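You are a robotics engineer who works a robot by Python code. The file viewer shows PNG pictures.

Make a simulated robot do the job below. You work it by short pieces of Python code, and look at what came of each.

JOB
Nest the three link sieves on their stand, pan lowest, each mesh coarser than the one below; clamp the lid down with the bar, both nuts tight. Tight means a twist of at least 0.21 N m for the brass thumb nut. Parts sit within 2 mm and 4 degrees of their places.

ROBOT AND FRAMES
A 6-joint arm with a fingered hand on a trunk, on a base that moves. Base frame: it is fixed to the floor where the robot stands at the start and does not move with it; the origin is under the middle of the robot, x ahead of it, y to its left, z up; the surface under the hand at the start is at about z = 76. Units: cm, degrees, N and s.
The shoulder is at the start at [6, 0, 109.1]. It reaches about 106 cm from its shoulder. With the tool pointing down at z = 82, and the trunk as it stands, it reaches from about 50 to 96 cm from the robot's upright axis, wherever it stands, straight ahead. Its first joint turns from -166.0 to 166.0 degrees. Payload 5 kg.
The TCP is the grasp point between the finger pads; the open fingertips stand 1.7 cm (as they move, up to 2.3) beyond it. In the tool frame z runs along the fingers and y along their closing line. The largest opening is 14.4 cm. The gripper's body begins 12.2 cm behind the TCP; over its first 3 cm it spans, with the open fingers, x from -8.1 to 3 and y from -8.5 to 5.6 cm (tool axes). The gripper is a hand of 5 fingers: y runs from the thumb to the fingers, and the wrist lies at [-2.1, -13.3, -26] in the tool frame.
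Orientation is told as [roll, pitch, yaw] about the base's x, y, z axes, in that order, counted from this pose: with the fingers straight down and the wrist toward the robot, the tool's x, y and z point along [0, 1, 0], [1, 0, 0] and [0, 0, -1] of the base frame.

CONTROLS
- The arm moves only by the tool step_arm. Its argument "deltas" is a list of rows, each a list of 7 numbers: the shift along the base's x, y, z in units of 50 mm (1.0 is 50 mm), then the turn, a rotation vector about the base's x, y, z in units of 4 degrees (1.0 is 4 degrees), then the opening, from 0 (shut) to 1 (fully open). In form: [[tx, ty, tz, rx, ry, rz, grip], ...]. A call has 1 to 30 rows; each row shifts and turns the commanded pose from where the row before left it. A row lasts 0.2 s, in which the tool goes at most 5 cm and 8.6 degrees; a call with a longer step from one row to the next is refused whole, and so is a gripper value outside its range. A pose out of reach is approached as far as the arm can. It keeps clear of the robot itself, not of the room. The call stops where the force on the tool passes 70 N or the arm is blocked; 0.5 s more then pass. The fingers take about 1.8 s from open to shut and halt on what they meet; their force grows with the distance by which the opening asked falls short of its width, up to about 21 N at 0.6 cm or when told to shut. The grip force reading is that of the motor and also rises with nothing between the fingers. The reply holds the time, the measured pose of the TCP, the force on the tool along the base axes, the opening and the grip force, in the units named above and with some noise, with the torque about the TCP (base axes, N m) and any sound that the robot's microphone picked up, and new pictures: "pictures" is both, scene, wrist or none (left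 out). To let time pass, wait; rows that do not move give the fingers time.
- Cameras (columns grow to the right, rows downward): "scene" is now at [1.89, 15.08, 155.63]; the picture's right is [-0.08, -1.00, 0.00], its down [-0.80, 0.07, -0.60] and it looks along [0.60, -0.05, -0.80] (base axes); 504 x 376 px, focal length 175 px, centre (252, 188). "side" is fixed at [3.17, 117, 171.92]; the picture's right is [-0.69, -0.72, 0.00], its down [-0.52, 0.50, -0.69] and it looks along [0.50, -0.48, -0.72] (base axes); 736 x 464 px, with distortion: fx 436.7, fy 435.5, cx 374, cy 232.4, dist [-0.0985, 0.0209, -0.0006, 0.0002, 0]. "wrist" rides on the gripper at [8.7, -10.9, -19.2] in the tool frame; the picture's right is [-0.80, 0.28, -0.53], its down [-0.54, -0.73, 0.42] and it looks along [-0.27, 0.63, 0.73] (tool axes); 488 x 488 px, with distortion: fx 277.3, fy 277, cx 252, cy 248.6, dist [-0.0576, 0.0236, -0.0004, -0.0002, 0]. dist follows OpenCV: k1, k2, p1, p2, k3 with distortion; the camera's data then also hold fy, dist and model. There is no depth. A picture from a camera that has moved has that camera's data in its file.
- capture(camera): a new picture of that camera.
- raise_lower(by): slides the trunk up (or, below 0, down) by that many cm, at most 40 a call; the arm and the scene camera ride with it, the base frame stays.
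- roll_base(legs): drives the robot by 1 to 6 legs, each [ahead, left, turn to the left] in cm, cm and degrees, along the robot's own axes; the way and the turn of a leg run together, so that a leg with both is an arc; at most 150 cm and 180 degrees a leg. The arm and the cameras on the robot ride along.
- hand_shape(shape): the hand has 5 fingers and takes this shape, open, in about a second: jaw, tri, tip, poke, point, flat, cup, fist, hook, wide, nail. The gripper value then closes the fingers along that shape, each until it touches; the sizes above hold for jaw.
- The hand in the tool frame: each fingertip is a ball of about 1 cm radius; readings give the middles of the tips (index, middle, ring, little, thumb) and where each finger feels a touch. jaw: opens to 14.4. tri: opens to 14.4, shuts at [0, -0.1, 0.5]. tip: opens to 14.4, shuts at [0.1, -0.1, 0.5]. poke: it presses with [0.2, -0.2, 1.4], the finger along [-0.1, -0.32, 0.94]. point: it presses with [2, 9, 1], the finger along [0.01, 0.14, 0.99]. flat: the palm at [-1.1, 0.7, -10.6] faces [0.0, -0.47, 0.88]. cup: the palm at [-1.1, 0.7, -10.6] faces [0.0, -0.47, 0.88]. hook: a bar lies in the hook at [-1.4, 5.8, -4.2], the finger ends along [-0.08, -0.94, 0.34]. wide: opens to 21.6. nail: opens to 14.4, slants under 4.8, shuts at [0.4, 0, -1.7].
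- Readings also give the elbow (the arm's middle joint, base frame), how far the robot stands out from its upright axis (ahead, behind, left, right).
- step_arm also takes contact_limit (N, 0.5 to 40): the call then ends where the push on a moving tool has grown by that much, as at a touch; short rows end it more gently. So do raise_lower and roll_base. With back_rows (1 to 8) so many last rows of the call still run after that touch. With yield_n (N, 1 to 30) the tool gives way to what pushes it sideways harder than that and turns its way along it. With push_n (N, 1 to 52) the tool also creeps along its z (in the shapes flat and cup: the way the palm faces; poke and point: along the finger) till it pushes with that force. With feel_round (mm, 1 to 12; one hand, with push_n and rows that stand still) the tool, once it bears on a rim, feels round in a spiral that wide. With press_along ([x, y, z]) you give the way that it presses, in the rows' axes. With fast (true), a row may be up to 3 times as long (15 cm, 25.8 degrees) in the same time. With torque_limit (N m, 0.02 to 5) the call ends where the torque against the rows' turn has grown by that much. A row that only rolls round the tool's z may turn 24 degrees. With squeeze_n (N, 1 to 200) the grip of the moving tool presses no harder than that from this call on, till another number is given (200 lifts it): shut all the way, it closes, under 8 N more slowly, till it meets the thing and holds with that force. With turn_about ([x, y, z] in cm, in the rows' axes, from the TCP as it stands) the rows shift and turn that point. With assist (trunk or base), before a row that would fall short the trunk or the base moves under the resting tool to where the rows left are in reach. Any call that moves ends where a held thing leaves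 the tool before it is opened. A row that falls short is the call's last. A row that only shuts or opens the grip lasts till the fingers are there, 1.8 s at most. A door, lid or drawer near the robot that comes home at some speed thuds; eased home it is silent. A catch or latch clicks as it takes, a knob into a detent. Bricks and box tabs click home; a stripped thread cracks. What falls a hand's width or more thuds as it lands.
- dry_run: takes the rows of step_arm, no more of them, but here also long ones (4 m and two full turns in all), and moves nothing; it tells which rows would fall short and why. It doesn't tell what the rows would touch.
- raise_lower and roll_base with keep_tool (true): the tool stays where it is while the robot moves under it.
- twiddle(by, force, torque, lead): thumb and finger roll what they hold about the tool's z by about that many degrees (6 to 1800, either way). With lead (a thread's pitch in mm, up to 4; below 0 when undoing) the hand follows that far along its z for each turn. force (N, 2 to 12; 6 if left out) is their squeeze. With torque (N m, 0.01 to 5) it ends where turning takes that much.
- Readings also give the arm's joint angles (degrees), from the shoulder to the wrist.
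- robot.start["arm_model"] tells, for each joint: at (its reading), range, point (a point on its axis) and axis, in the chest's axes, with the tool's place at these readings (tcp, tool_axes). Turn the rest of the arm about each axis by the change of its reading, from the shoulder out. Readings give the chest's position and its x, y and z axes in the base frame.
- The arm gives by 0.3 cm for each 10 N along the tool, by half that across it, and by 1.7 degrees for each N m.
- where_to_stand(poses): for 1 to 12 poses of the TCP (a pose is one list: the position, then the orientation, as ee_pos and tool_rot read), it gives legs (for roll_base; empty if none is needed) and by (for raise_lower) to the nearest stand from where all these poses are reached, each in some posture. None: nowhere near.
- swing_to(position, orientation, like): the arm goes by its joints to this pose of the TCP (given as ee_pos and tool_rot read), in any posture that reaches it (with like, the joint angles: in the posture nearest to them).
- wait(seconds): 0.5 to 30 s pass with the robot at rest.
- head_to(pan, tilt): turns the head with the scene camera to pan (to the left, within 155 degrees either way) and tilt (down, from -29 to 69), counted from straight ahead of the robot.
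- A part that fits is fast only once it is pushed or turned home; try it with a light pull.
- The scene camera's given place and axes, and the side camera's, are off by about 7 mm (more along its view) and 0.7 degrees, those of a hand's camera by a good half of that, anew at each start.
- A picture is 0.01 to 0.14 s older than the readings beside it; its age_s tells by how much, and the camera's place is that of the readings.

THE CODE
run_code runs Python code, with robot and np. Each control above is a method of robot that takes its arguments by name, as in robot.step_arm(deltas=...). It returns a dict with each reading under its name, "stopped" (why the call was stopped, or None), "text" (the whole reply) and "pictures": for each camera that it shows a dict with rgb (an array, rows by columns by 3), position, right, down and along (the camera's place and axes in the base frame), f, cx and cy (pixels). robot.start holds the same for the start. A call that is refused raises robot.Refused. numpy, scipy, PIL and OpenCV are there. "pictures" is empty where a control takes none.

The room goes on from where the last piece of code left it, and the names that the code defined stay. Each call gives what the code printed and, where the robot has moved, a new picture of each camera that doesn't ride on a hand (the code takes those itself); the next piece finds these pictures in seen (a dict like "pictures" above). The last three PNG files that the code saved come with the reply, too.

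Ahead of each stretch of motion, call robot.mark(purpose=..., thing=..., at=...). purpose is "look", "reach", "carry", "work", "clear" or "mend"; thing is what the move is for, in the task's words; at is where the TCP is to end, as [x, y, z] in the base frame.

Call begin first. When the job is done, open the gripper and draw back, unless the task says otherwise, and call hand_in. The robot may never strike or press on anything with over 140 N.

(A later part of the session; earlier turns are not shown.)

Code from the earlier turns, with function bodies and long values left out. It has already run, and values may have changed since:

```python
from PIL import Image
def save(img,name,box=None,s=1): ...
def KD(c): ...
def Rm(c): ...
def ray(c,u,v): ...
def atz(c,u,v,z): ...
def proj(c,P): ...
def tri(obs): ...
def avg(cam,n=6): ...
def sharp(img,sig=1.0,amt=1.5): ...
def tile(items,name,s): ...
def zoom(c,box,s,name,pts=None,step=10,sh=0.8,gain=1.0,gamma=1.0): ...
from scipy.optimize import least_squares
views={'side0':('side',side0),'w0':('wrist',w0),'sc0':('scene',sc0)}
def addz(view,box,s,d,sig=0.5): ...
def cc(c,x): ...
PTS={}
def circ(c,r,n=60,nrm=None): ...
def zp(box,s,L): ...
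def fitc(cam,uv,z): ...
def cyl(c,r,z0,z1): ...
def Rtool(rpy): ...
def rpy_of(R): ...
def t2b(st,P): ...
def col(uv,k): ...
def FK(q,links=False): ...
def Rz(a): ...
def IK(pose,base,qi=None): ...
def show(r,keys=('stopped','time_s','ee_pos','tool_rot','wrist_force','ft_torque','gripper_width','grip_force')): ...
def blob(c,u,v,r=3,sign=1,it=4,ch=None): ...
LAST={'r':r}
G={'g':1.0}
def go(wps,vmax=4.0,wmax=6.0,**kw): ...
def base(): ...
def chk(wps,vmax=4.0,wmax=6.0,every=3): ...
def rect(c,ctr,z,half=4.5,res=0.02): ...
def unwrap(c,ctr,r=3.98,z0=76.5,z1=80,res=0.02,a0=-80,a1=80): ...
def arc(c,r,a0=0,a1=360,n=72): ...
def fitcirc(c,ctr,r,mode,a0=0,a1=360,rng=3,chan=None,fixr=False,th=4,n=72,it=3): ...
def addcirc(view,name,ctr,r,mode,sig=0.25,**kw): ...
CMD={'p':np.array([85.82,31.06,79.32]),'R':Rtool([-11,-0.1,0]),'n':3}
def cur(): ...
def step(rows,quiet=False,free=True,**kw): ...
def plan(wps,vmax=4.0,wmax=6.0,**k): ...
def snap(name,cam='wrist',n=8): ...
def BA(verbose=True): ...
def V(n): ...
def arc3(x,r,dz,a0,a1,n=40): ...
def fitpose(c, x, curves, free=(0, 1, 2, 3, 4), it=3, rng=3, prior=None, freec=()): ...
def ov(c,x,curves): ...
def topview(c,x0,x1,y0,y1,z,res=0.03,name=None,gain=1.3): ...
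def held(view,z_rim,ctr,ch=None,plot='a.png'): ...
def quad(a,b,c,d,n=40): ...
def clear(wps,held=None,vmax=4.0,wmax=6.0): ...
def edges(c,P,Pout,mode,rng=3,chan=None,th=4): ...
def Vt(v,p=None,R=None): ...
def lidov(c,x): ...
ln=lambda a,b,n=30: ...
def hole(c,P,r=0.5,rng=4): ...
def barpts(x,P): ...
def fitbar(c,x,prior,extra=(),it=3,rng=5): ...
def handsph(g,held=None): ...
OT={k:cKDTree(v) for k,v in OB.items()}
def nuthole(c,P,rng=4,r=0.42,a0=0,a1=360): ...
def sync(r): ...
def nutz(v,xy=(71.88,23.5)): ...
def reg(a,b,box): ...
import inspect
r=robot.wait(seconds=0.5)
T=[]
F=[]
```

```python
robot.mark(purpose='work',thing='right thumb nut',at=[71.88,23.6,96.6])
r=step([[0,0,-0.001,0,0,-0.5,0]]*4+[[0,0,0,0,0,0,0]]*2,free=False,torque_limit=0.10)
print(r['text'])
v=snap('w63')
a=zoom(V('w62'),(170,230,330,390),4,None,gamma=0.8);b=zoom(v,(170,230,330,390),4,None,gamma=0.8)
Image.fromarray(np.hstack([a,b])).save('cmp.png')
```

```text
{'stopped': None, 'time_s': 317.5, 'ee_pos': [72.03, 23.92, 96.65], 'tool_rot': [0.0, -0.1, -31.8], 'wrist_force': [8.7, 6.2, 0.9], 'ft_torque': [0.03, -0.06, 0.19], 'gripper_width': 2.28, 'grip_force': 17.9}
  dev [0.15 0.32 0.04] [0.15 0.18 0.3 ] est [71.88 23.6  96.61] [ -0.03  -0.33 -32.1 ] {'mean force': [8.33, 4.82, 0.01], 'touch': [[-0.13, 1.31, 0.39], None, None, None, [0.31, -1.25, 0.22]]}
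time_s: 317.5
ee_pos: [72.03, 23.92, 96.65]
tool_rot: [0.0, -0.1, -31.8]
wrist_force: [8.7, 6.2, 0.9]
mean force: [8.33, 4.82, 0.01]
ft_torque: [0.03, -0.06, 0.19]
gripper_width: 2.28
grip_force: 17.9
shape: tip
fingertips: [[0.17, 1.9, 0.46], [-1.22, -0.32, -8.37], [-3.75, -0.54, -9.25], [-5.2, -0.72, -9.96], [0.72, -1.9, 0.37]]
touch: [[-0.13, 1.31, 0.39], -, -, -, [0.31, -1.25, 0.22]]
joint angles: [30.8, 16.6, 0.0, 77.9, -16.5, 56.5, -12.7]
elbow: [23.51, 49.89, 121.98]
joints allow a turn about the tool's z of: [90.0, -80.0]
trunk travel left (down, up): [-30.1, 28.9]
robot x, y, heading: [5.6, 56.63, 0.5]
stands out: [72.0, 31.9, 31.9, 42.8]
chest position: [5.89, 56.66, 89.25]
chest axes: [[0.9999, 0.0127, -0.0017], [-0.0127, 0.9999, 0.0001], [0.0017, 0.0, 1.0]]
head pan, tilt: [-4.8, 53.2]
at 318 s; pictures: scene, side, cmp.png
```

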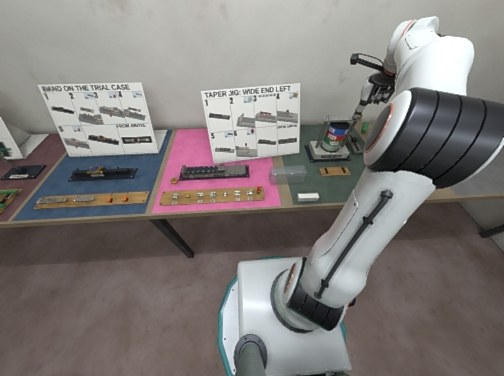

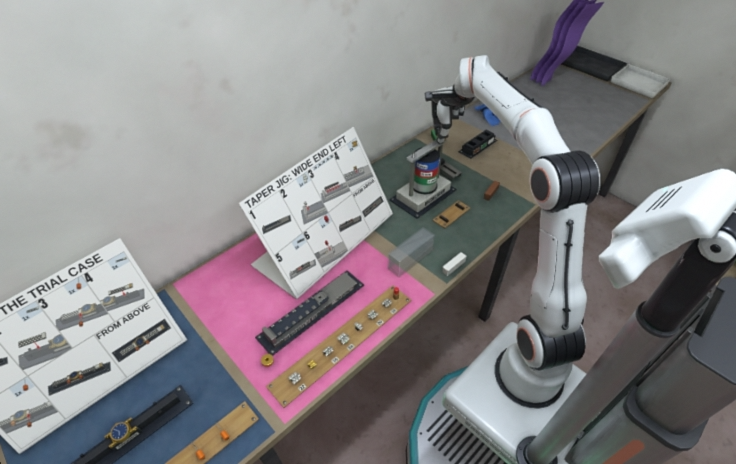

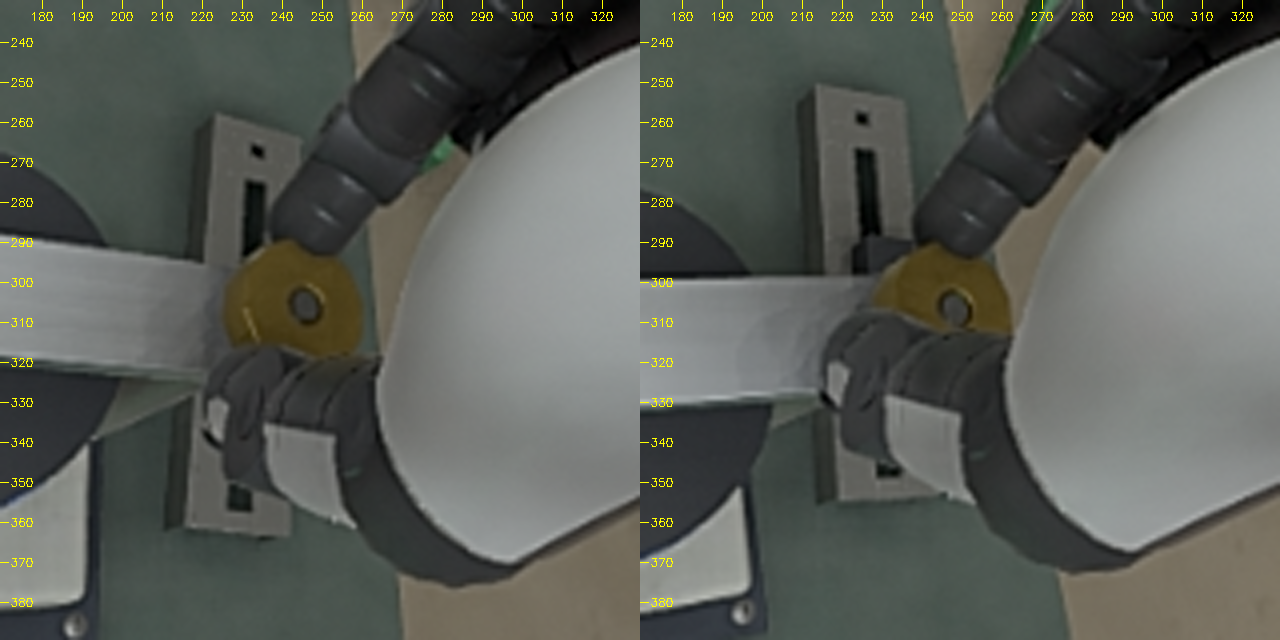

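```python
print(OT.keys())
print({k:np.round(v,2) for k,v in PTS.items() if k in('pLt','pRt','nut2','jF','jB','nut1')})
W=[([71.88,23.6,100.5],[0,0,-30],0.31),([68,34,103.5],[0,0,-15],0.31),([63.5,52,103],[0,0,0],0.31),([59,80,98],[0,0,20],0.31),([56.75,100,88],[0,0,30],0.31),([56.75,101.85,81.5],[0,0,30],0.31)]
clear(W)
print(chk(W))
rows,Z=plan(W,4.0,6.0);print(len(rows))
```

```text
dict_keys(['taper', 'trial', 'wall', 'postL', 'postR', 'stack', 'block', 'bar'])
{'pLt': array([71.74, 36.44, 96.41]), 'pRt': array([71.84, 23.54, 96.41]), 'nut1': array([46.96, 30.55, 77.68]), 'nut2': array([ 56.85, 101.87,  77.68]), 'jF': array([58.28, 99.53, 76.78]), 'jB': array([63.89, 99.61, 76.82])}
postL 5.8 [ 67.2  36.6 103.5] [0.9 3.3 0.5]
postR -0.4 [71.9 23.6 96.6] [ 0.  -1.1  0.4]
stack 3.0 [71.9 23.6 96.6] [ 0.  -1.1  0.4]
bar -0.4 [71.9 23.6 96.6] [0.9 1.1 0.5]
[ 71.9  23.6  96.6  -0.   -0.3 -32.1   0. ] [ 31.  16.  79. -17.  56. -12.] 0.0 j6 [ 59.  29. 123.] 0.121
[ 70.7  26.5 102.4   0.    0.  -24.2   0.3] [ 31.  14.  74. -14.  65. -25.] 0.0 j6 [ 58.  30. 128.] 0.117
[ 67.   37.4 103.5   0.    0.  -11.6   0.3] [ 25.   1.  87.  -9.  65. -33.] 0.0 j6 [ 54.  38. 129.] 0.134
[ 64.2  48.6 103.1   0.    0.   -2.6   0.3] [ 14.  -8.  97.  -9.  64. -31.] 0.0 j6 [ 51.  47. 129.] 0.132
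[ 62.   60.  102.3   0.    0.    6.1   0.3] [  1. -13. 103. -12.  62. -25.] 0.0 j6 [ 49.  56. 128.] 0.124
[ 60.2  71.2 100.2   0.    0.   14.4   0.3] [-14. -13. 106. -16.  58. -15.] 0.0 j6 [ 48.  66. 126.] 0.118
[58.7 82.4 97.3  0.   0.  21.4  0.3] [-28.  -8. 106. -20.  53.  -5.] 0.0 j6 [ 47.  76. 123.] 0.114
[57.3 93.1 93.4  0.   0.  27.3  0.3] [-39.   0. 103. -24.  48.   6.] 0.0 j6 [ 46.  85. 119.] 0.11
[ 56.8 101.   85.5   0.    0.   30.    0.3] [-46.  11. 102. -28.  39.  18.] 0.0 j6 [ 46.  93. 111.] 0.093
[ 56.8 101.8  81.5   0.    0.   30.    0.3] [-46.  14. 104. -30.  33.  24.] 0.0 j6 [ 46.  93. 108.] 0.082
26 rows
None
26
at 318 s; pictures: none, as the robot has not moved
```

```python
robot.mark(purpose='clear',thing='right thumb nut',at=[71.88,23.6,100.5])
r=step([[0,0,0,0,0,0,0.31]],free=False)
v=snap('w64')
robot.mark(purpose='reach',thing='second thumb nut',at=[56.75,101.85,81.5])
r=go(W,4.0,6.0)
v=snap('w65')
P=np.array([56.75,101.85,77.62])
uv=proj(Vt('w65'),P) if True else None
print(uv)
a=zoom(V('w64'),(170,230,330,390),4,None,gamma=0.8);b=zoom(v,(170,200,330,360),4,None,gamma=0.8)
Image.fromarray(np.hstack([a,b])).save('cmp.png')
```

```text
{'stopped': None, 'time_s': 320.5, 'ee_pos': [72.06, 24.0, 96.58], 'tool_rot': [0.1, -0.1, -31.7], 'wrist_force': [-0.9, -0.8, 0.1], 'ft_torque': [0.0, -0.01, 0.0], 'gripper_width': 4.5, 'grip_force': 0.1}
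  dev [ 0.18  0.4  -0.03] [0.24 0.13 0.4 ] est [71.88 23.6  96.61] [ -0.03  -0.33 -32.1 ] {'mean force': [0.21, 0.58, 0.15]}
{'stopped': None, 'time_s': 326.9, 'ee_pos': [56.62, 101.72, 81.45], 'tool_rot': [-0.2, 0.3, 29.8], 'wrist_force': [-0.9, 0.3, 0.8], 'ft_torque': [-0.04, -0.02, -0.02], 'gripper_width': 4.57, 'grip_force': 0.0}
  dev [-0.13 -0.13 -0.05] [-0.32  0.16 -0.2 ] est [ 56.72 101.82  81.49] [-0.05  0.08 29.95] {}
[[224.26 314.92]]
at 327 s; pictures: scene, side, cmp.png
```

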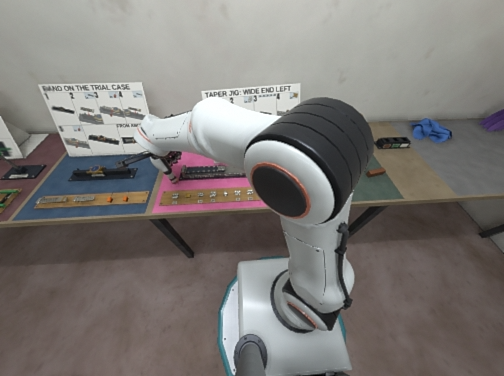

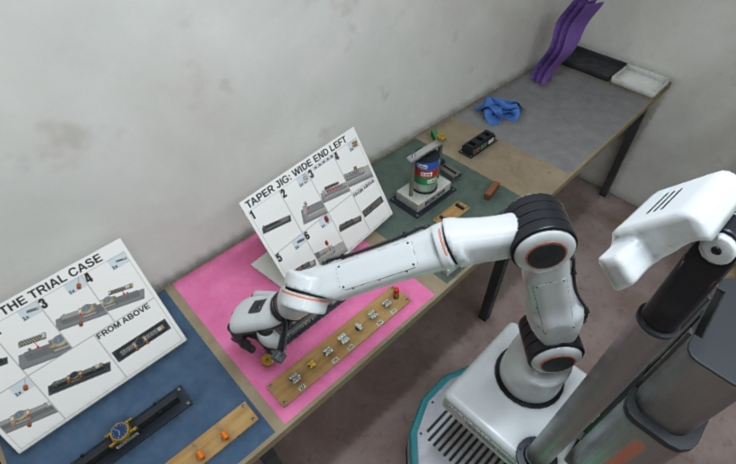

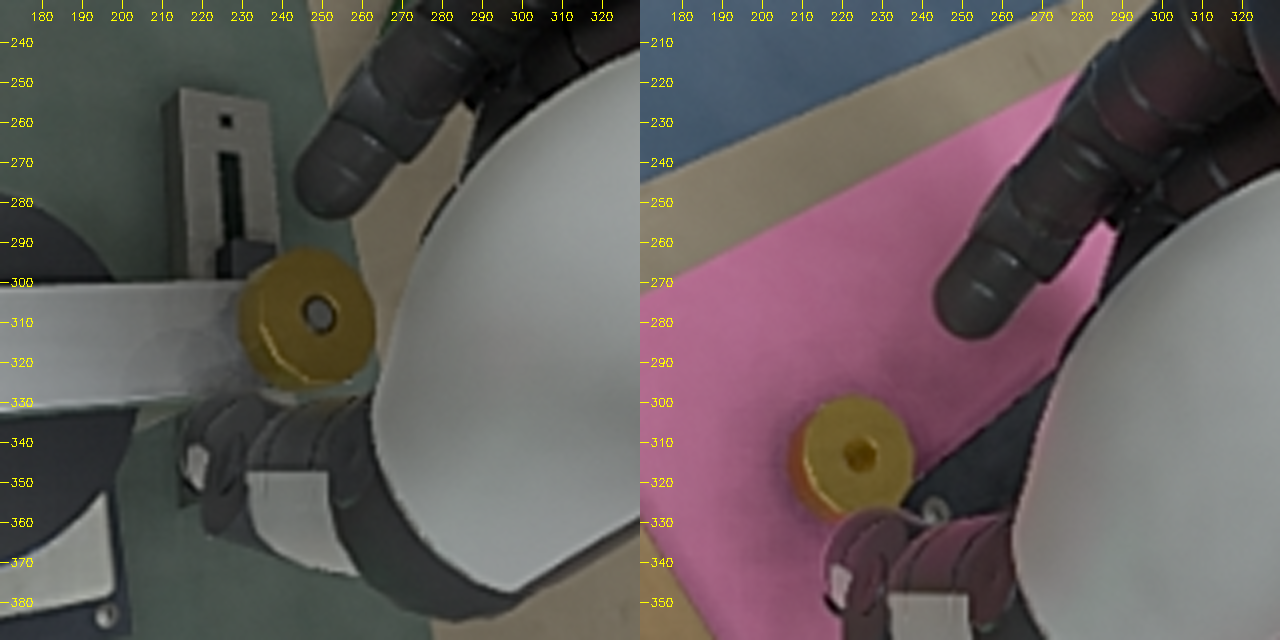

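```python
for c in (Vt('w65'),V('w65')):
    print(nuthole(c,np.array([56.75,101.85,77.62])))
c=Vt('w65')
```

```text
(array([ 56.85, 101.94,  77.62]), 0.403, 0.012, 28)
(array([ 56.9 , 101.82,  77.62]), 0.405, 0.012, 28)
at 327 s; pictures: none, as the robot has not moved
```

```python
c=Vt('w65');C=np.array([56.85,101.94,77.62])
im=topview(c,53,61,98,106,77.62,res=0.01,name='top.png')
# radial edge profile
from scipy.ndimage import map_coordinates as mc
A=np.arange(-120,100,3.);R=np.arange(1.1,1.9,0.01);out=[]
img=c['rgb'].astype(float);sig=img[...,1]-img[...,2]
for a in A:
    P=C+np.outer(R,[np.cos(np.radians(a)),np.sin(np.radians(a)),0]);uv=proj(c,P)
    s=mc(sig,[uv[:,1],uv[:,0]],order=3);g=-np.gradient(s);out.append(R[np.argmax(g)])
out=np.array(out);print(np.round(out,2))
m=(A>-70)&(A<95)
X=np.stack([np.ones_like(A),np.cos(np.radians(A)),np.sin(np.radians(A)),np.cos(np.radians(12*A)),np.sin(np.radians(12*A))],1)
w=np.linalg.lstsq(X[m],out[m],rcond=None)[0];print(w, 'corner at',np.degrees(np.arctan2(w[4],w[3]))/12,'amp',np.hypot(w[3],w[4]))
```

```text
[1.23 1.22 1.22 1.23 1.24 1.25 1.26 1.27 1.3  1.4  1.43 1.45 1.47 1.47 1.46 1.44 1.45 1.46 1.47 1.48 1.48 1.48 1.47 1.45 1.44 1.43 1.44 1.45 1.45
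 1.45 1.47 1.47 1.48 1.48 1.49 1.47 1.47 1.48 1.49 1.49 1.49 1.5  1.49 1.49 1.48 1.47 1.47 1.48 1.48 1.49 1.49 1.5  1.5  1.48 1.47 1.47 1.48 1.48
 1.48 1.49 1.49 1.49 1.49 1.48 1.48 1.48 1.47 1.48 1.49 1.5  1.5  1.5  1.5  1.5 ]
[1.47 0.01 0.02 0.01 0.  ] corner at 1.4014634970724196 amp 0.012313556802152783
at 327 s; pictures: top.png
```

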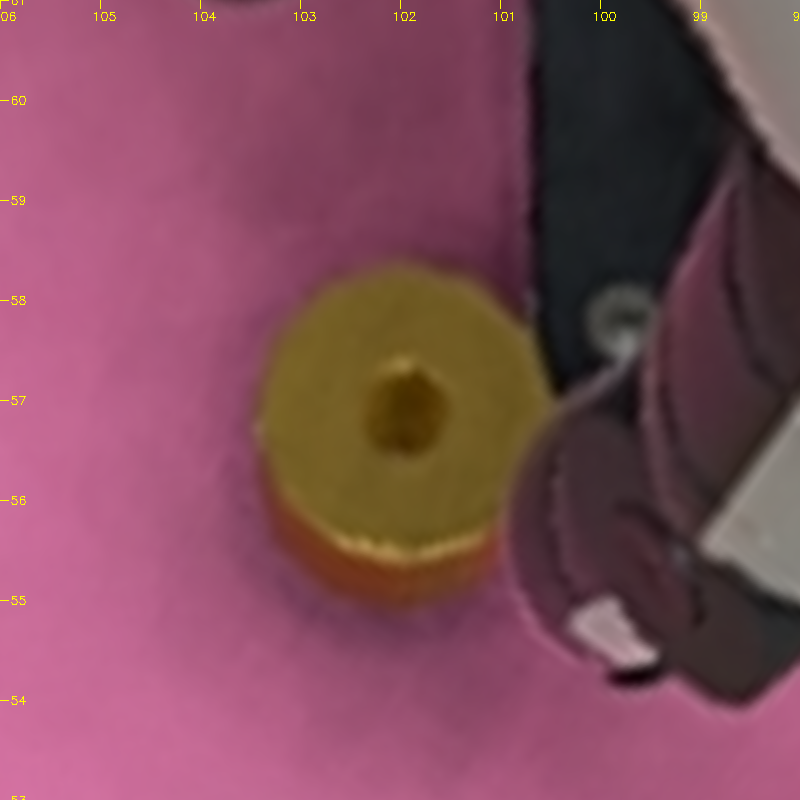

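```python
im=topview(c,48,64,94,110,77.0,res=0.02,name='top.png')
chk([([56.85,101.92,77.85],[0,0,46],0.3)],2,6,1)
chk([([56.85,101.92,77.85],[0,0,16],0.3)],2,6,1)
print(LAST['r']['fingertips'])
```

```text
[ 56.7 101.8  81.5  -0.    0.1  30.    0.3] [-46.  13. 104. -30.  34.  24.] 0.0 j6 [ 46.  93. 108.] 0.083
[ 56.7 101.8  81.1  -0.    0.1  31.8   0.3] [-46.  14. 104. -27.  32.  20.] 0.0 j6 [ 47.  93. 107.] 0.079
[ 56.8 101.9  80.3  -0.    0.   35.4   0.3] [-45.  14. 105. -22.  30.  13.] 0.0 j6 [ 47.  92. 106.] 0.074
[ 56.8 101.9  79.1  -0.    0.   40.6   0.3] [-43.  15. 105. -12.  27.   1.] 0.0 j6 [ 48.  92. 105.] 0.068
[ 56.8 101.9  78.3  -0.    0.   44.2   0.3] [-42.  16. 105.  -5.  25.  -9.] 0.0 j6 [ 49.  91. 104.] 0.065
[ 56.8 101.9  77.8  -0.    0.   46.    0.3] [-42.  16. 105.  -1.  25. -14.] 0.0 j6 [ 49.  91. 104.] 0.064
5 rows
[ 56.7 101.8  81.5  -0.    0.1  30.    0.3] [-46.  13. 104. -30.  34.  24.] 0.0 j6 [ 46.  93. 108.] 0.083
[ 56.7 101.8  81.1  -0.    0.1  28.4   0.3] [-47.  14. 104. -32.  34.  27.] 0.0 j6 [ 46.  94. 107.] 0.083
[ 56.8 101.9  80.3  -0.    0.   25.2   0.3] [-48.  15. 104. -37.  35.  35.] 0.0 j6 [ 46.  94. 106.] 0.084
[ 56.8 101.9  79.1  -0.    0.   20.7   0.3] [-49.  16. 104. -43.  36.  44.] 0.0 j6 [ 45.  95. 105.] 0.087
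[ 56.8 101.9  78.3  -0.    0.   17.6   0.3] [-49.  17. 104. -47.  37.  50.] 0.0 j6 [ 45.  96. 104.] 0.09
[ 56.8 101.9  77.8   0.    0.   16.    0.3] [-50.  17. 104. -48.  38.  52.] 0.0 j6 [ 45.  96. 104.] 0.091
5 rows
[[-0.02, 3.31, 0.59], [-1.22, -0.47, -6.65], [-3.47, -1.02, -7.81], [-5.18, -1.2, -8.8], [0.01, -3.44, 0.42]]
at 327 s; pictures: top.png
```

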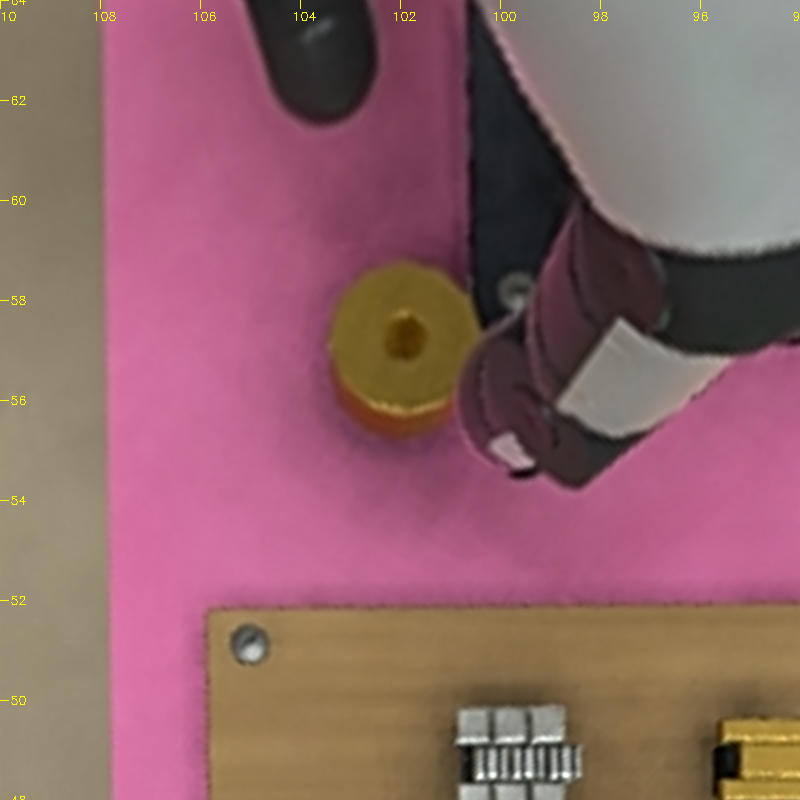

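```python
robot.mark(purpose='reach',thing='second thumb nut',at=[56.86,101.9,77.85])
r=go([([56.86,101.9,79.6],[0,0,18],0.29),([56.86,101.9,77.87],[0,0,16.4],0.29)],1.0,4.0,contact_limit=3)
v=snap('w66')
print(nuthole(Vt('w66'),np.array([56.85,101.94,77.62])),nuthole(V('w66'),np.array([56.85,101.94,77.62])))
a=zoom(v,(170,230,330,390),4,'cmp.png',gamma=0.8)
```

```text
{'stopped': None, 'time_s': 329.1, 'ee_pos': [56.74, 101.9, 77.78], 'tool_rot': [-0.1, 0.4, 16.5], 'wrist_force': [-0.1, -1.0, 0.3], 'ft_torque': [0.03, 0.01, -0.02], 'gripper_width': 4.29, 'grip_force': 0.0}
  dev [-0.12  0.   -0.09] [-0.21  0.36  0.1 ] est [ 56.84 101.9   77.85] [-0.02  0.08 16.42] {'touch': [[0.47, 3.41, 1.8], None, None, None, None]}
(array([ 56.91, 101.81,  77.62]), 0.286, 0.014, 22) (array([ 57.06, 101.82,  77.62]), 0.288, 0.01, 19)
at 329 s; pictures: scene, side, cmp.png
```

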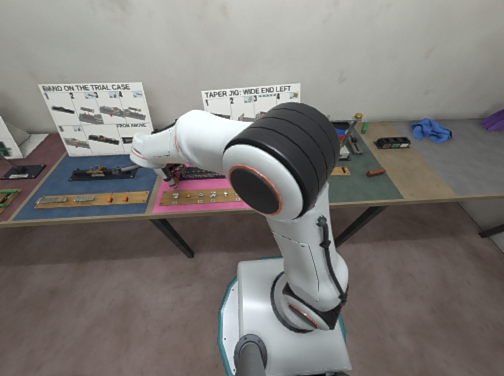

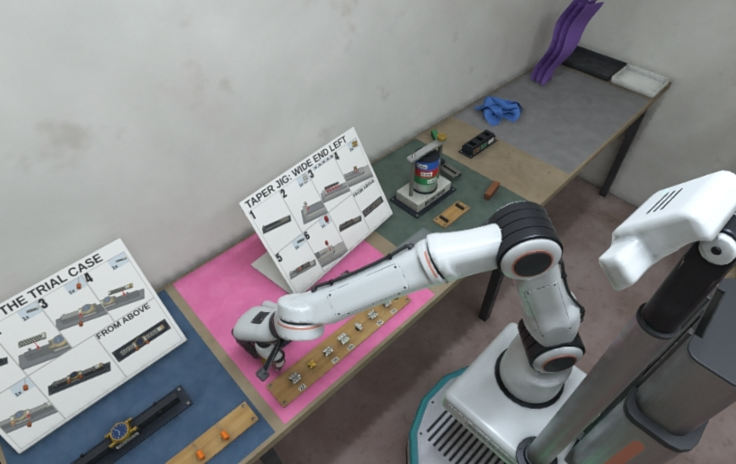

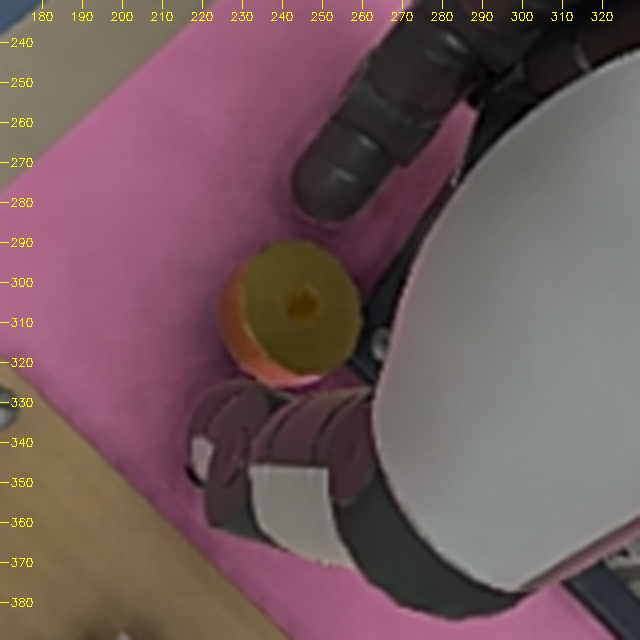

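```python
r=step([[0,0,0.008,0,0,0,0.24],[0,0,0,0,0,0,0]],free=False,squeeze_n=8)
print(r['text'])
v=snap('w67')
a=zoom(v,(170,230,330,390),4,'cmp.png',gamma=0.8)
```

```text
{'stopped': None, 'time_s': 331.2, 'ee_pos': [56.87, 101.93, 77.9], 'tool_rot': [-0.2, 0.4, 16.6], 'wrist_force': [-0.2, 0.0, 1.1], 'ft_torque': [-0.02, 0.03, -0.01], 'gripper_width': 2.87, 'grip_force': 7.8}
  dev [0.03 0.03 0.01] [-0.26  0.26  0.18] est [ 56.84 101.9   77.89] [-0.02  0.08 16.42] {'touch': [[0.07, 1.36, 0.55], None, None, None, [-0.09, -1.33, 0.44]]}
time_s: 331.2
ee_pos: [56.87, 101.93, 77.9]
tool_rot: [-0.2, 0.4, 16.6]
wrist_force: [-0.2, 0.0, 1.1]
ft_torque: [-0.02, 0.03, -0.01]
gripper_width: 2.87
grip_force: 7.8
shape: tip
fingertips: [[0.06, 2.16, 0.61], [-1.17, -0.48, -7.91], [-3.53, -0.86, -9.05], [-5.22, -0.88, -9.85], [0.0, -2.24, 0.31]]
touch: [[0.07, 1.36, 0.55], -, -, -, [-0.09, -1.33, 0.44]]
joint angles: [-49.2, 17.3, 0.0, 103.6, -47.1, 38.2, 50.5]
elbow: [21.05, 67.54, 121.73]
joints allow a turn about the tool's z of: [110.0, -20.0]
trunk travel left (down, up): [-30.1, 28.9]
robot x, y, heading: [5.59, 56.63, 0.5]
stands out: [58.4, 31.9, 51.6, 31.9]
chest position: [5.81, 56.77, 89.12]
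chest axes: [[0.9999, 0.0124, -0.0007], [-0.0124, 0.9999, -0.0016], [0.0007, 0.0016, 1.0]]
head pan, tilt: [-4.8, 53.2]
at 331 s; pictures: scene, side, cmp.png
```

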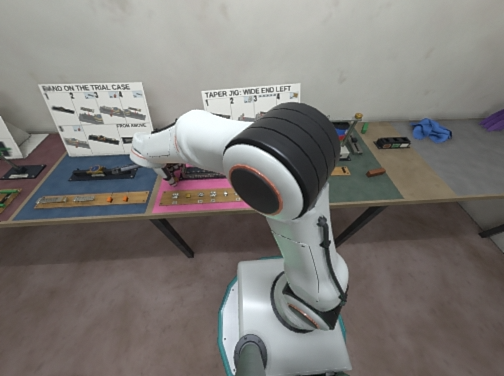

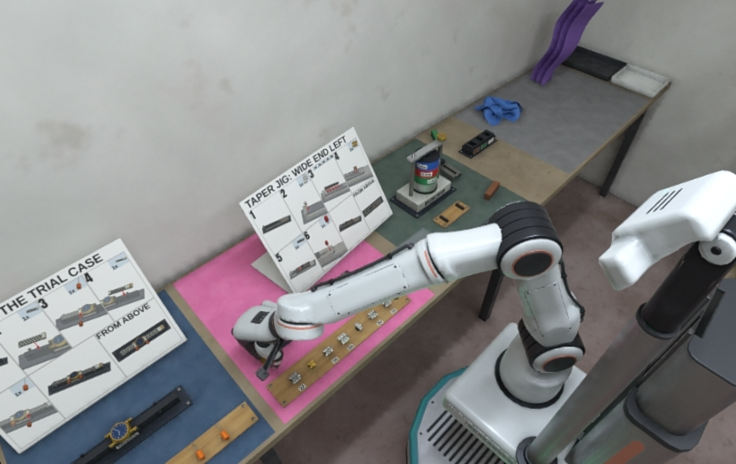

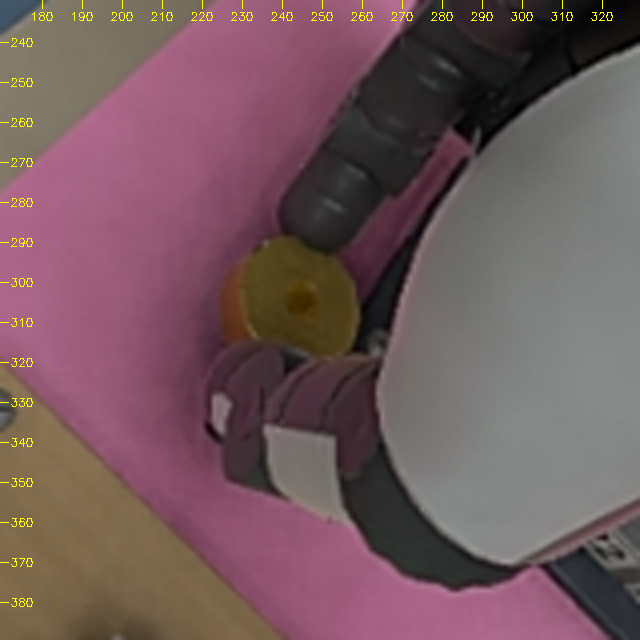

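```python
W=[([56.84,101.9,81],[0,0,17],0),([57,99,89],[0,0,19],0),([59,80,98],[0,0,22],0),([64,52,102.5],[0,0,25],0),([69.5,39.5,102.5],[0,0,26],0),([71.75,36.44,101.2],[0,0,26],0),([71.75,36.44,99.6],[0,0,26],0)]
clear(W)
chk(W)
```

```text
postL 2.0 [71.8 36.4 99.6] [0.9 1.1 0.5]
stack 5.9 [71.8 36.4 99.6] [ 0.  -1.1  0.4]
bar 2.6 [71.8 36.4 99.6] [0.9 1.1 0.5]
[ 56.8 101.9  77.9  -0.    0.1  16.4   0. ] [-50.  17. 104. -48.  38.  52.] 0.0 j6 [ 45.  96. 104.] 0.091
[ 56.9 100.8  85.7   0.    0.   18.1   0. ] [-48.  11. 100. -41.  46.  37.] 0.0 j6 [ 45.  95. 112.] 0.107
[57.5 92.8 93.6  0.   0.  20.4  0. ] [-40.   0. 102. -31.  51.  16.] 0.0 j6 [ 46.  86. 120.] 0.116
[58.8 82.  97.5  0.   0.  21.8  0. ] [-27.  -8. 106. -19.  54.  -6.] 0.0 j6 [ 47.  75. 124.] 0.114
[ 60.3  70.8 100.2   0.    0.   23.1   0. ] [-10. -12. 105.  -6.  59. -32.] 0.0 j6 [ 49.  64. 126.] 0.121
[ 62.2  59.5 102.    0.    0.   24.3   0. ] [  7.  -9. 100.   3.  68. -56.] 0.0 j6 [ 51.  52. 128.] 0.141
[ 65.2  48.4 102.5   0.    0.   25.4   0. ] [ 21.   0.  89.   7.  77. -74.] 0.0 j6 [ 54.  41. 129.] 0.142
[ 70.5  38.1 102.3   0.    0.   26.    0. ] [ 29.  16.  70.   6.  86. -84.] 0.0 j6 [ 59.  30. 128.] 0.117
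[71.8 36.4 99.6  0.   0.  26.   0. ] [ 30.  19.  70.   8.  84. -85.] 0.0 j6 [ 61.  29. 126.] 0.116
23 rows
at 331 s; pictures: none, as the robot has not moved
```

```python
robot.mark(purpose='carry',thing='second thumb nut to the left stud',at=[71.75,36.44,98.25])
r=go(W,3.5,6.0)
print(r['fingertips'],r['touch'])
v=snap('w68')
c=Vt('w68')
pts=np.vstack([proj(c,PTS['pLt']),proj(c,PTS['pRt'])])
print(pts)
a=zoom(v,(170,230,330,390),4,None,gamma=0.8,pts=pts);b=zoom(V('w67'),(170,230,330,390),4,None,gamma=0.8)
Image.fromarray(np.hstack([a,b])).save('cmp.png')
zoom(v,(0,0,488,488),2,'full.png',gamma=0.8,pts=pts,step=50);
```

```text
{'stopped': None, 'time_s': 337.5, 'ee_pos': [71.54, 36.38, 99.6], 'tool_rot': [-0.1, 0.0, 25.9], 'wrist_force': [-0.2, -0.2, -1.1], 'ft_torque': [0.01, -0.04, 0.0], 'gripper_width': 2.87, 'grip_force': 7.8}
  dev [-0.21 -0.06  0.  ] [-0.09 -0.04 -0.1 ] est [71.71 36.43 99.6 ] [-0.02  0.   25.98] {'touch': [[0.02, 1.39, 0.55], None, None, None, [-0.09, -1.38, 0.37]]}
[[0.06, 2.19, 0.44], [-1.19, -0.39, -8.38], [-3.43, -0.73, -9.22], [-5.24, -0.78, -10.02], [0.0, -2.24, 0.31]] [[0.02, 1.39, 0.55], None, None, None, [-0.09, -1.38, 0.37]]
[[227.74 313.4 ]
 [310.13 424.49]]
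at 338 s; pictures: scene, side, cmp.png, full.png
```

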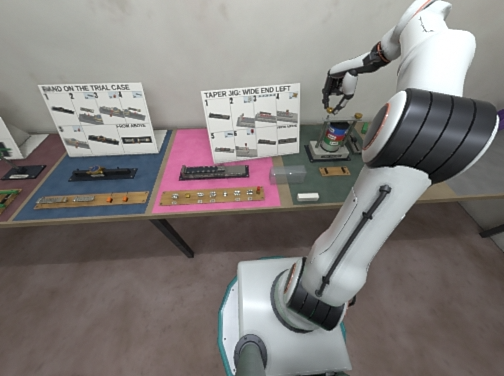

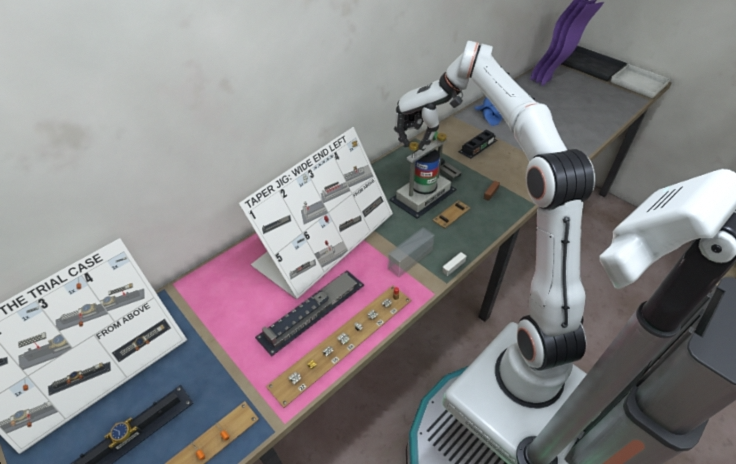

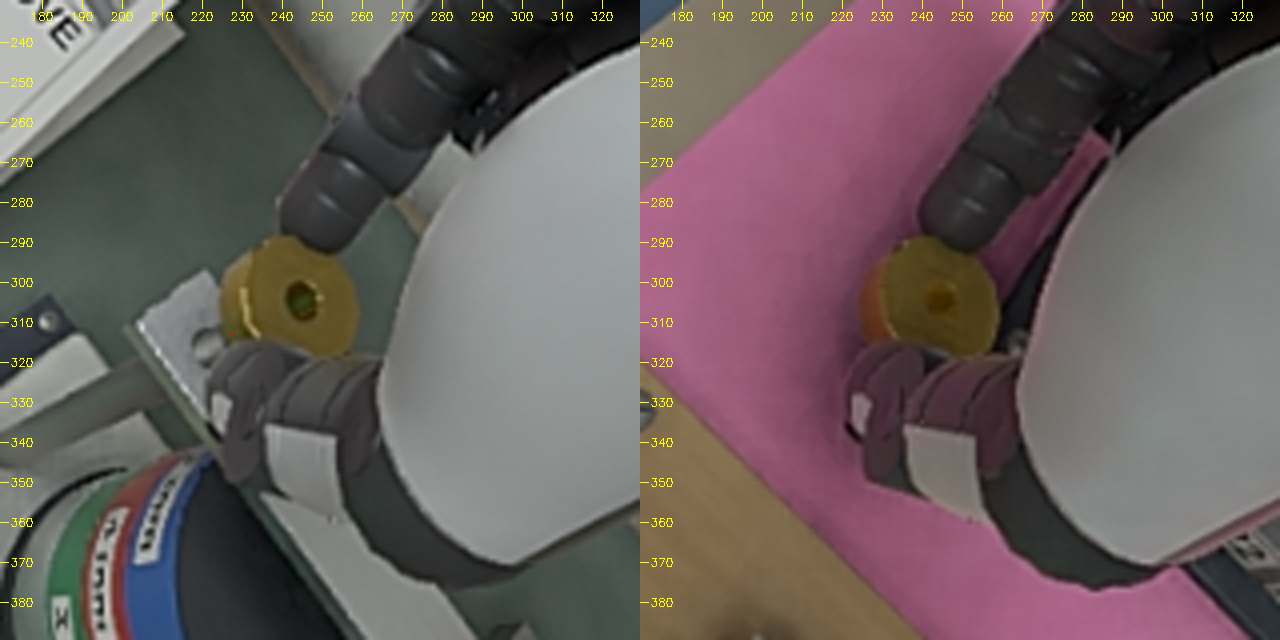

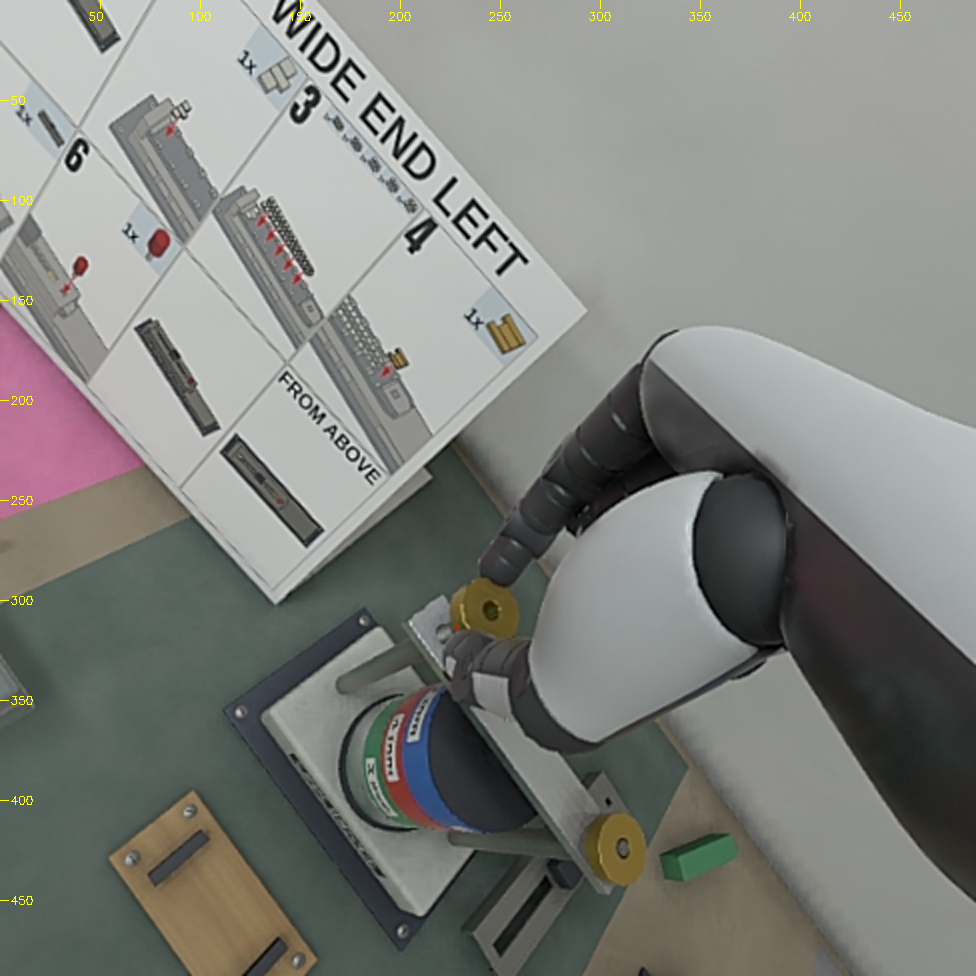

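```python
c=Vt('w68')
print('held',nuthole(c,np.array([71.71,36.43,99.33])))
print('right',nuthole(c,np.array([71.86,23.56,96.5])))
th=np.radians(np.arange(0,360,15))
def ring(P,r): return np.array(P)+np.stack([r*np.cos(th),r*np.sin(th),0*th],1)
pts=[]
for P,r,k in (([71.74,36.44,95.05],0.4,0),([71.74,36.44,96.41],0.4,1),([71.71,36.43,99.33],0.41,2)):
    uv=proj(c,ring(P,r));pts+= [[u,v,k] for u,v in uv]
# bar's outline
for P in ([70.5,38.3,95.05],[73.0,38.3,95.05]):
    uv=proj(c,np.array(P));pts+= [[u,v,3] for u,v in uv]
a=zoom(c,(195,280,265,350),10,None,gamma=0.8,pts=np.array(pts));b=zoom(c,(195,280,265,350),10,None,gamma=0.8)
Image.fromarray(np.hstack([a,b])).save('cmp.png')
```

```text
held (array([71.83, 36.38, 99.33]), 0.411, 0.01, 30)
right (array([71.91, 23.56, 96.5 ]), 0.436, 0.009, 30)
at 338 s; pictures: cmp.png
```

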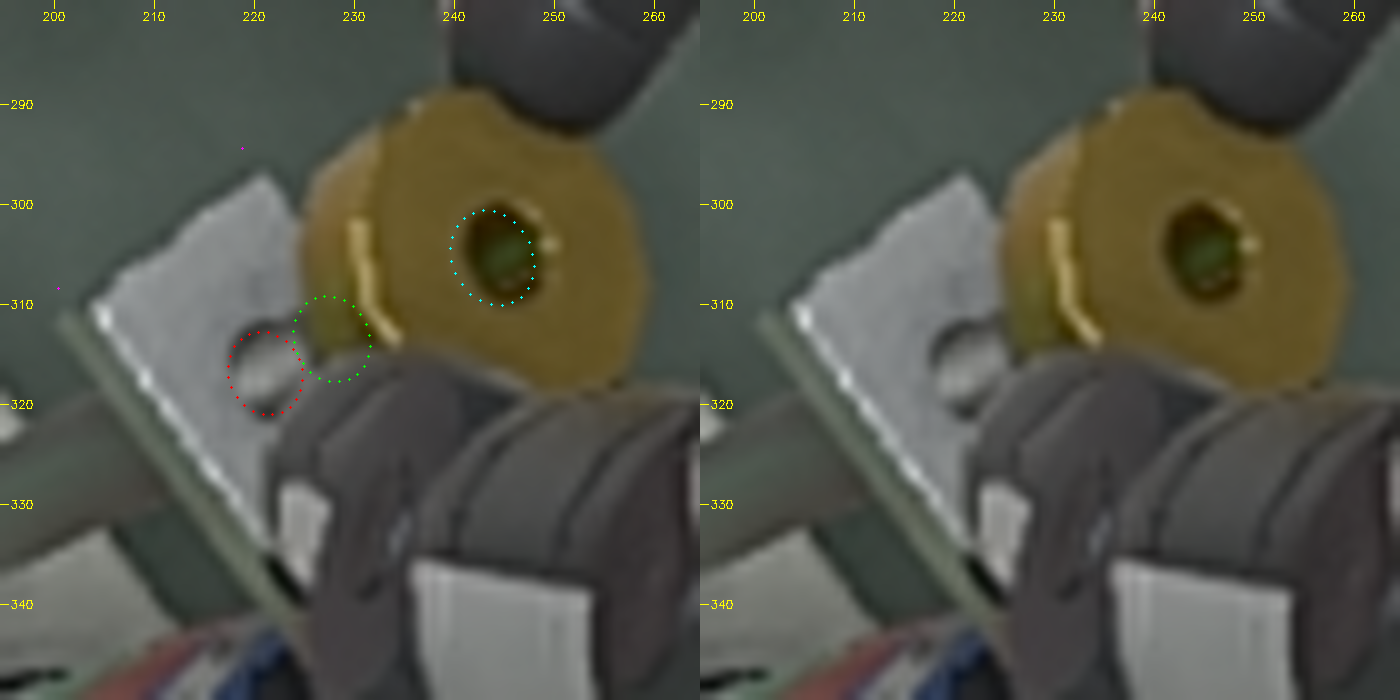

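```python
p=CMD['p']
r=go([([p[0]-0.01,p[1]+0.04,98.6],[0,0,26],0),([p[0]-0.01,p[1]+0.04,97.3],[0,0,26],0)],0.3,4.0,contact_limit=2.5,free=False)
print(r['text'])
v=snap('w69')
zoom(v,(190,255,290,355),7,'cmp.png',gamma=0.8);
```

```text
{'stopped': "stopped in row 8: the force on the tool changed by as much as was asked; the commanded pose now lies on the row's line, as far along as the tool got", 'time_s': 339.5, 'ee_pos': [71.66, 36.47, 98.31], 'tool_rot': [-0.1, 0.1, 25.9], 'wrist_force': [-0.2, -0.5, 0.1], 'ft_torque': [-0.02, 0.0, 0.0], 'gripper_width': 2.85, 'grip_force': 8.3}
  dev [-0.04  0.    1.01] [-0.13  0.05 -0.1 ] est [71.66 36.47 98.31] [-0.1  0.1 25.9] {'touch': [[0.12, 1.55, 0.53], None, None, None, [-0.1, -1.32, 0.32]]}
time_s: 339.5
ee_pos: [71.66, 36.47, 98.31]
tool_rot: [-0.1, 0.1, 25.9]
wrist_force: [-0.2, -0.5, 0.1]
ft_torque: [-0.02, 0.0, 0.0]
gripper_width: 2.85
grip_force: 8.3
shape: tip
fingertips: [[0.06, 2.19, 0.44], [-1.19, -0.39, -8.38], [-3.43, -0.73, -9.22], [-5.24, -0.78, -10.02], [0.05, -2.21, 0.32]]
touch: [[0.12, 1.55, 0.53], -, -, -, [-0.1, -1.32, 0.32]]
joint angles: [30.4, 18.8, 0.0, 72.5, 8.7, 81.6, -85.4]
elbow: [24.67, 49.2, 121.31]
joints allow a turn about the tool's z of: [150.0, -50.0]
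trunk travel left (down, up): [-30.1, 28.9]
robot x, y, heading: [5.59, 56.63, 0.5]
stands out: [72.9, 31.9, 31.9, 34.0]
chest position: [5.84, 56.45, 89.18]
chest axes: [[0.9999, 0.0124, -0.001], [-0.0124, 0.9999, 0.0003], [0.001, -0.0003, 1.0]]
head pan, tilt: [-4.8, 53.2]
stopped in row 8: the force on the tool changed by as much as was asked; the commanded pose now lies on the row's line, as far along as the tool got
at 340 s; pictures: scene, side, cmp.png
```

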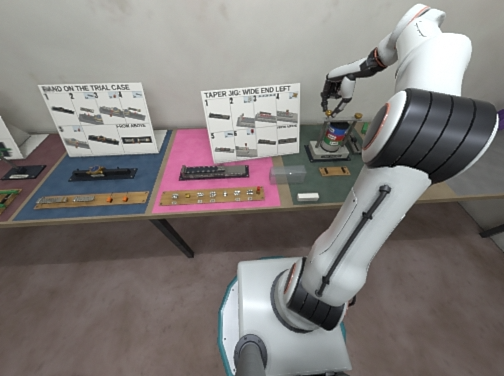

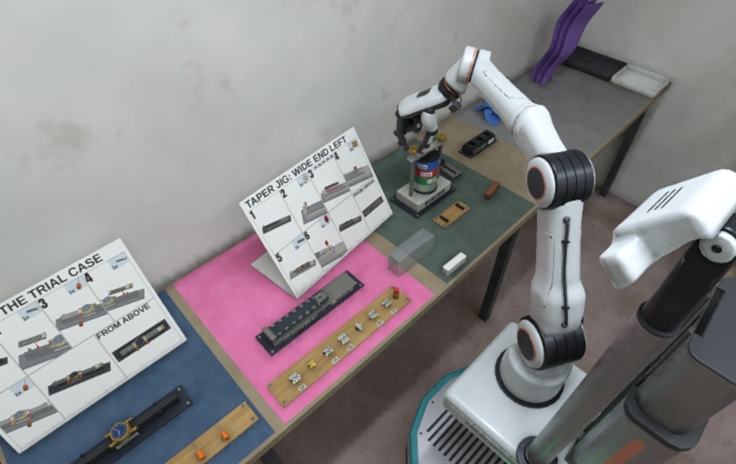

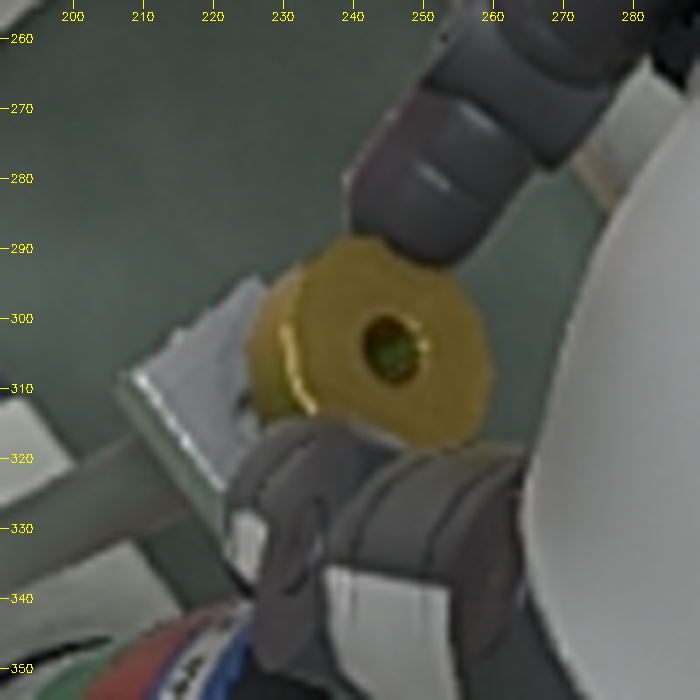

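```python
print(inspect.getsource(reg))
for n in('w68','w69'):
    c=Vt(n)
    print(n,'held',nuthole(c,views[n][1]['tool'][0]+[0.1,0,-0.27]),'right',nuthole(c,np.array([71.86,23.56,96.5])))
    print(atz(c,[205.0,311.0] if n=='w68' else [208.3,307.9],95.05),atz(c,[221.0,297.0] if n=='w68' else [225.7,294.0],95.05))
```

```text
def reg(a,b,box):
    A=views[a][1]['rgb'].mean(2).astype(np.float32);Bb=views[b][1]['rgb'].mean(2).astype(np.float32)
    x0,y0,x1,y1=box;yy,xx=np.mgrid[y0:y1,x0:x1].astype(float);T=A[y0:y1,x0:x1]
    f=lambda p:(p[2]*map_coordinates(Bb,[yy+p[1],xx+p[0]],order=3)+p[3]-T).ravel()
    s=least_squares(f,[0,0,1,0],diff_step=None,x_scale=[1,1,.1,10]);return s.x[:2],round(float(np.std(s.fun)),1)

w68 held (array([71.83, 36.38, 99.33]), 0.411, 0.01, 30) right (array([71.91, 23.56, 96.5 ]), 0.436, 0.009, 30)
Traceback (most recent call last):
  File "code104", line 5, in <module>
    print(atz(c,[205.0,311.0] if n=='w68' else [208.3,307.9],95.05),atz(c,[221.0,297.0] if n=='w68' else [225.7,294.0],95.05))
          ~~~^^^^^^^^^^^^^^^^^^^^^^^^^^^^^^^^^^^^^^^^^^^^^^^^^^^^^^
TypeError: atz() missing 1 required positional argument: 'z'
at 340 s; pictures: none, as the robot has not moved
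```

```python
for n in('w68','w69'):
    c=Vt(n)
    print(n,'held',nuthole(c,views[n][1]['tool'][0]+[0.1,0,-0.27]),'right',nuthole(c,np.array([71.86,23.56,96.5])))
    print(atz(c,*([205.0,311.0] if n=='w68' else [208.3,307.9]),95.05),atz(c,*([221.0,297.0] if n=='w68' else [225.7,294.0]),95.05))
```

```text
w68 held (array([71.83, 36.38, 99.33]), 0.411, 0.01, 30) right (array([71.91, 23.56, 96.5 ]), 0.436, 0.009, 30)
[70.72 37.84 95.05] [73.03 37.95 95.05]
w69 held (array([71.83, 36.42, 98.04]), 0.412, 0.01, 30) right (array([71.75, 23.52, 96.5 ]), 0.435, 0.004, 30)
[70.44 37.98 95.05] [72.8  38.   95.05]
at 340 s; pictures: none, as the robot has not moved
```

```python
from scipy.ndimage import map_coordinates as mc
def regw(na,nb,patches):
    ca,cb=Vt(na),Vt(nb);A=ca['rgb'].mean(2).astype(float);B=cb['rgb'].mean(2).astype(float);out=[]
    for nm,P in patches:
        ua=proj(ca,P);T=mc(A,[ua[:,1],ua[:,0]],order=3)
        def f(p):
            ub=proj(cb,P+[p[0],p[1],0]);return p[2]*mc(B,[ub[:,1],ub[:,0]],order=3)+p[3]-T
        s=least_squares(f,[-0.1,0,1,0],x_scale=[.1,.1,.1,10],diff_step=None);print(nm,np.round(s.x,3),round(np.std(s.fun),1))
def patch(x0,x1,y0,y1,z,d=0.05):
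    X,Y=np.meshgrid(np.arange(x0,x1,d),np.arange(y0,y1,d));return np.stack([X.ravel(),Y.ravel(),np.full(X.size,z)],1)
regw('w68','w69',[('bar end',patch(70.2,72.0,37.2,38.4,95.05)),('right nut',patch(70.5,73.3,22.2,25,96.5)),
 ('screw FL',patch(*(lambda p:(p[0]-1,p[0]+1,p[1]-1,p[1]+1))(atz(Vt('w68'),120,356,76.8)),76.8)),
 ('screw BL',patch(*(lambda p:(p[0]-1,p[0]+1,p[1]-1,p[1]+1))(atz(Vt('w68'),182,310,76.8)),76.8)),
 ('screw FR',patch(*(lambda p:(p[0]-1,p[0]+1,p[1]-1,p[1]+1))(atz(Vt('w68'),201,465,76.8)),76.8))])
a=topview(Vt('w68'),68.5,75,33.5,40,95.05,res=0.01);b=topview(Vt('w69'),68.5,75,33.5,40,95.05,res=0.01)
Image.fromarray(np.hstack([a,b])).save('cmp.png')
print(nuthole(V('w64'),np.array([71.86,23.56,96.5])))
```

```text
bar end [-0.19  0.01  1.18 -5.78] 8.2
right nut [-0.17 -0.03  0.77 16.86] 4.9
screw FL [-0.19 -0.03  0.96  3.18] 1.9
screw BL [-0.15 -0.06  1.08 -2.93] 3.4
screw FR [-0.2  -0.06  1.02 -0.56] 2.5
(array([71.89, 23.5 , 96.5 ]), 0.438, 0.009, 30)
at 340 s; pictures: cmp.png
```

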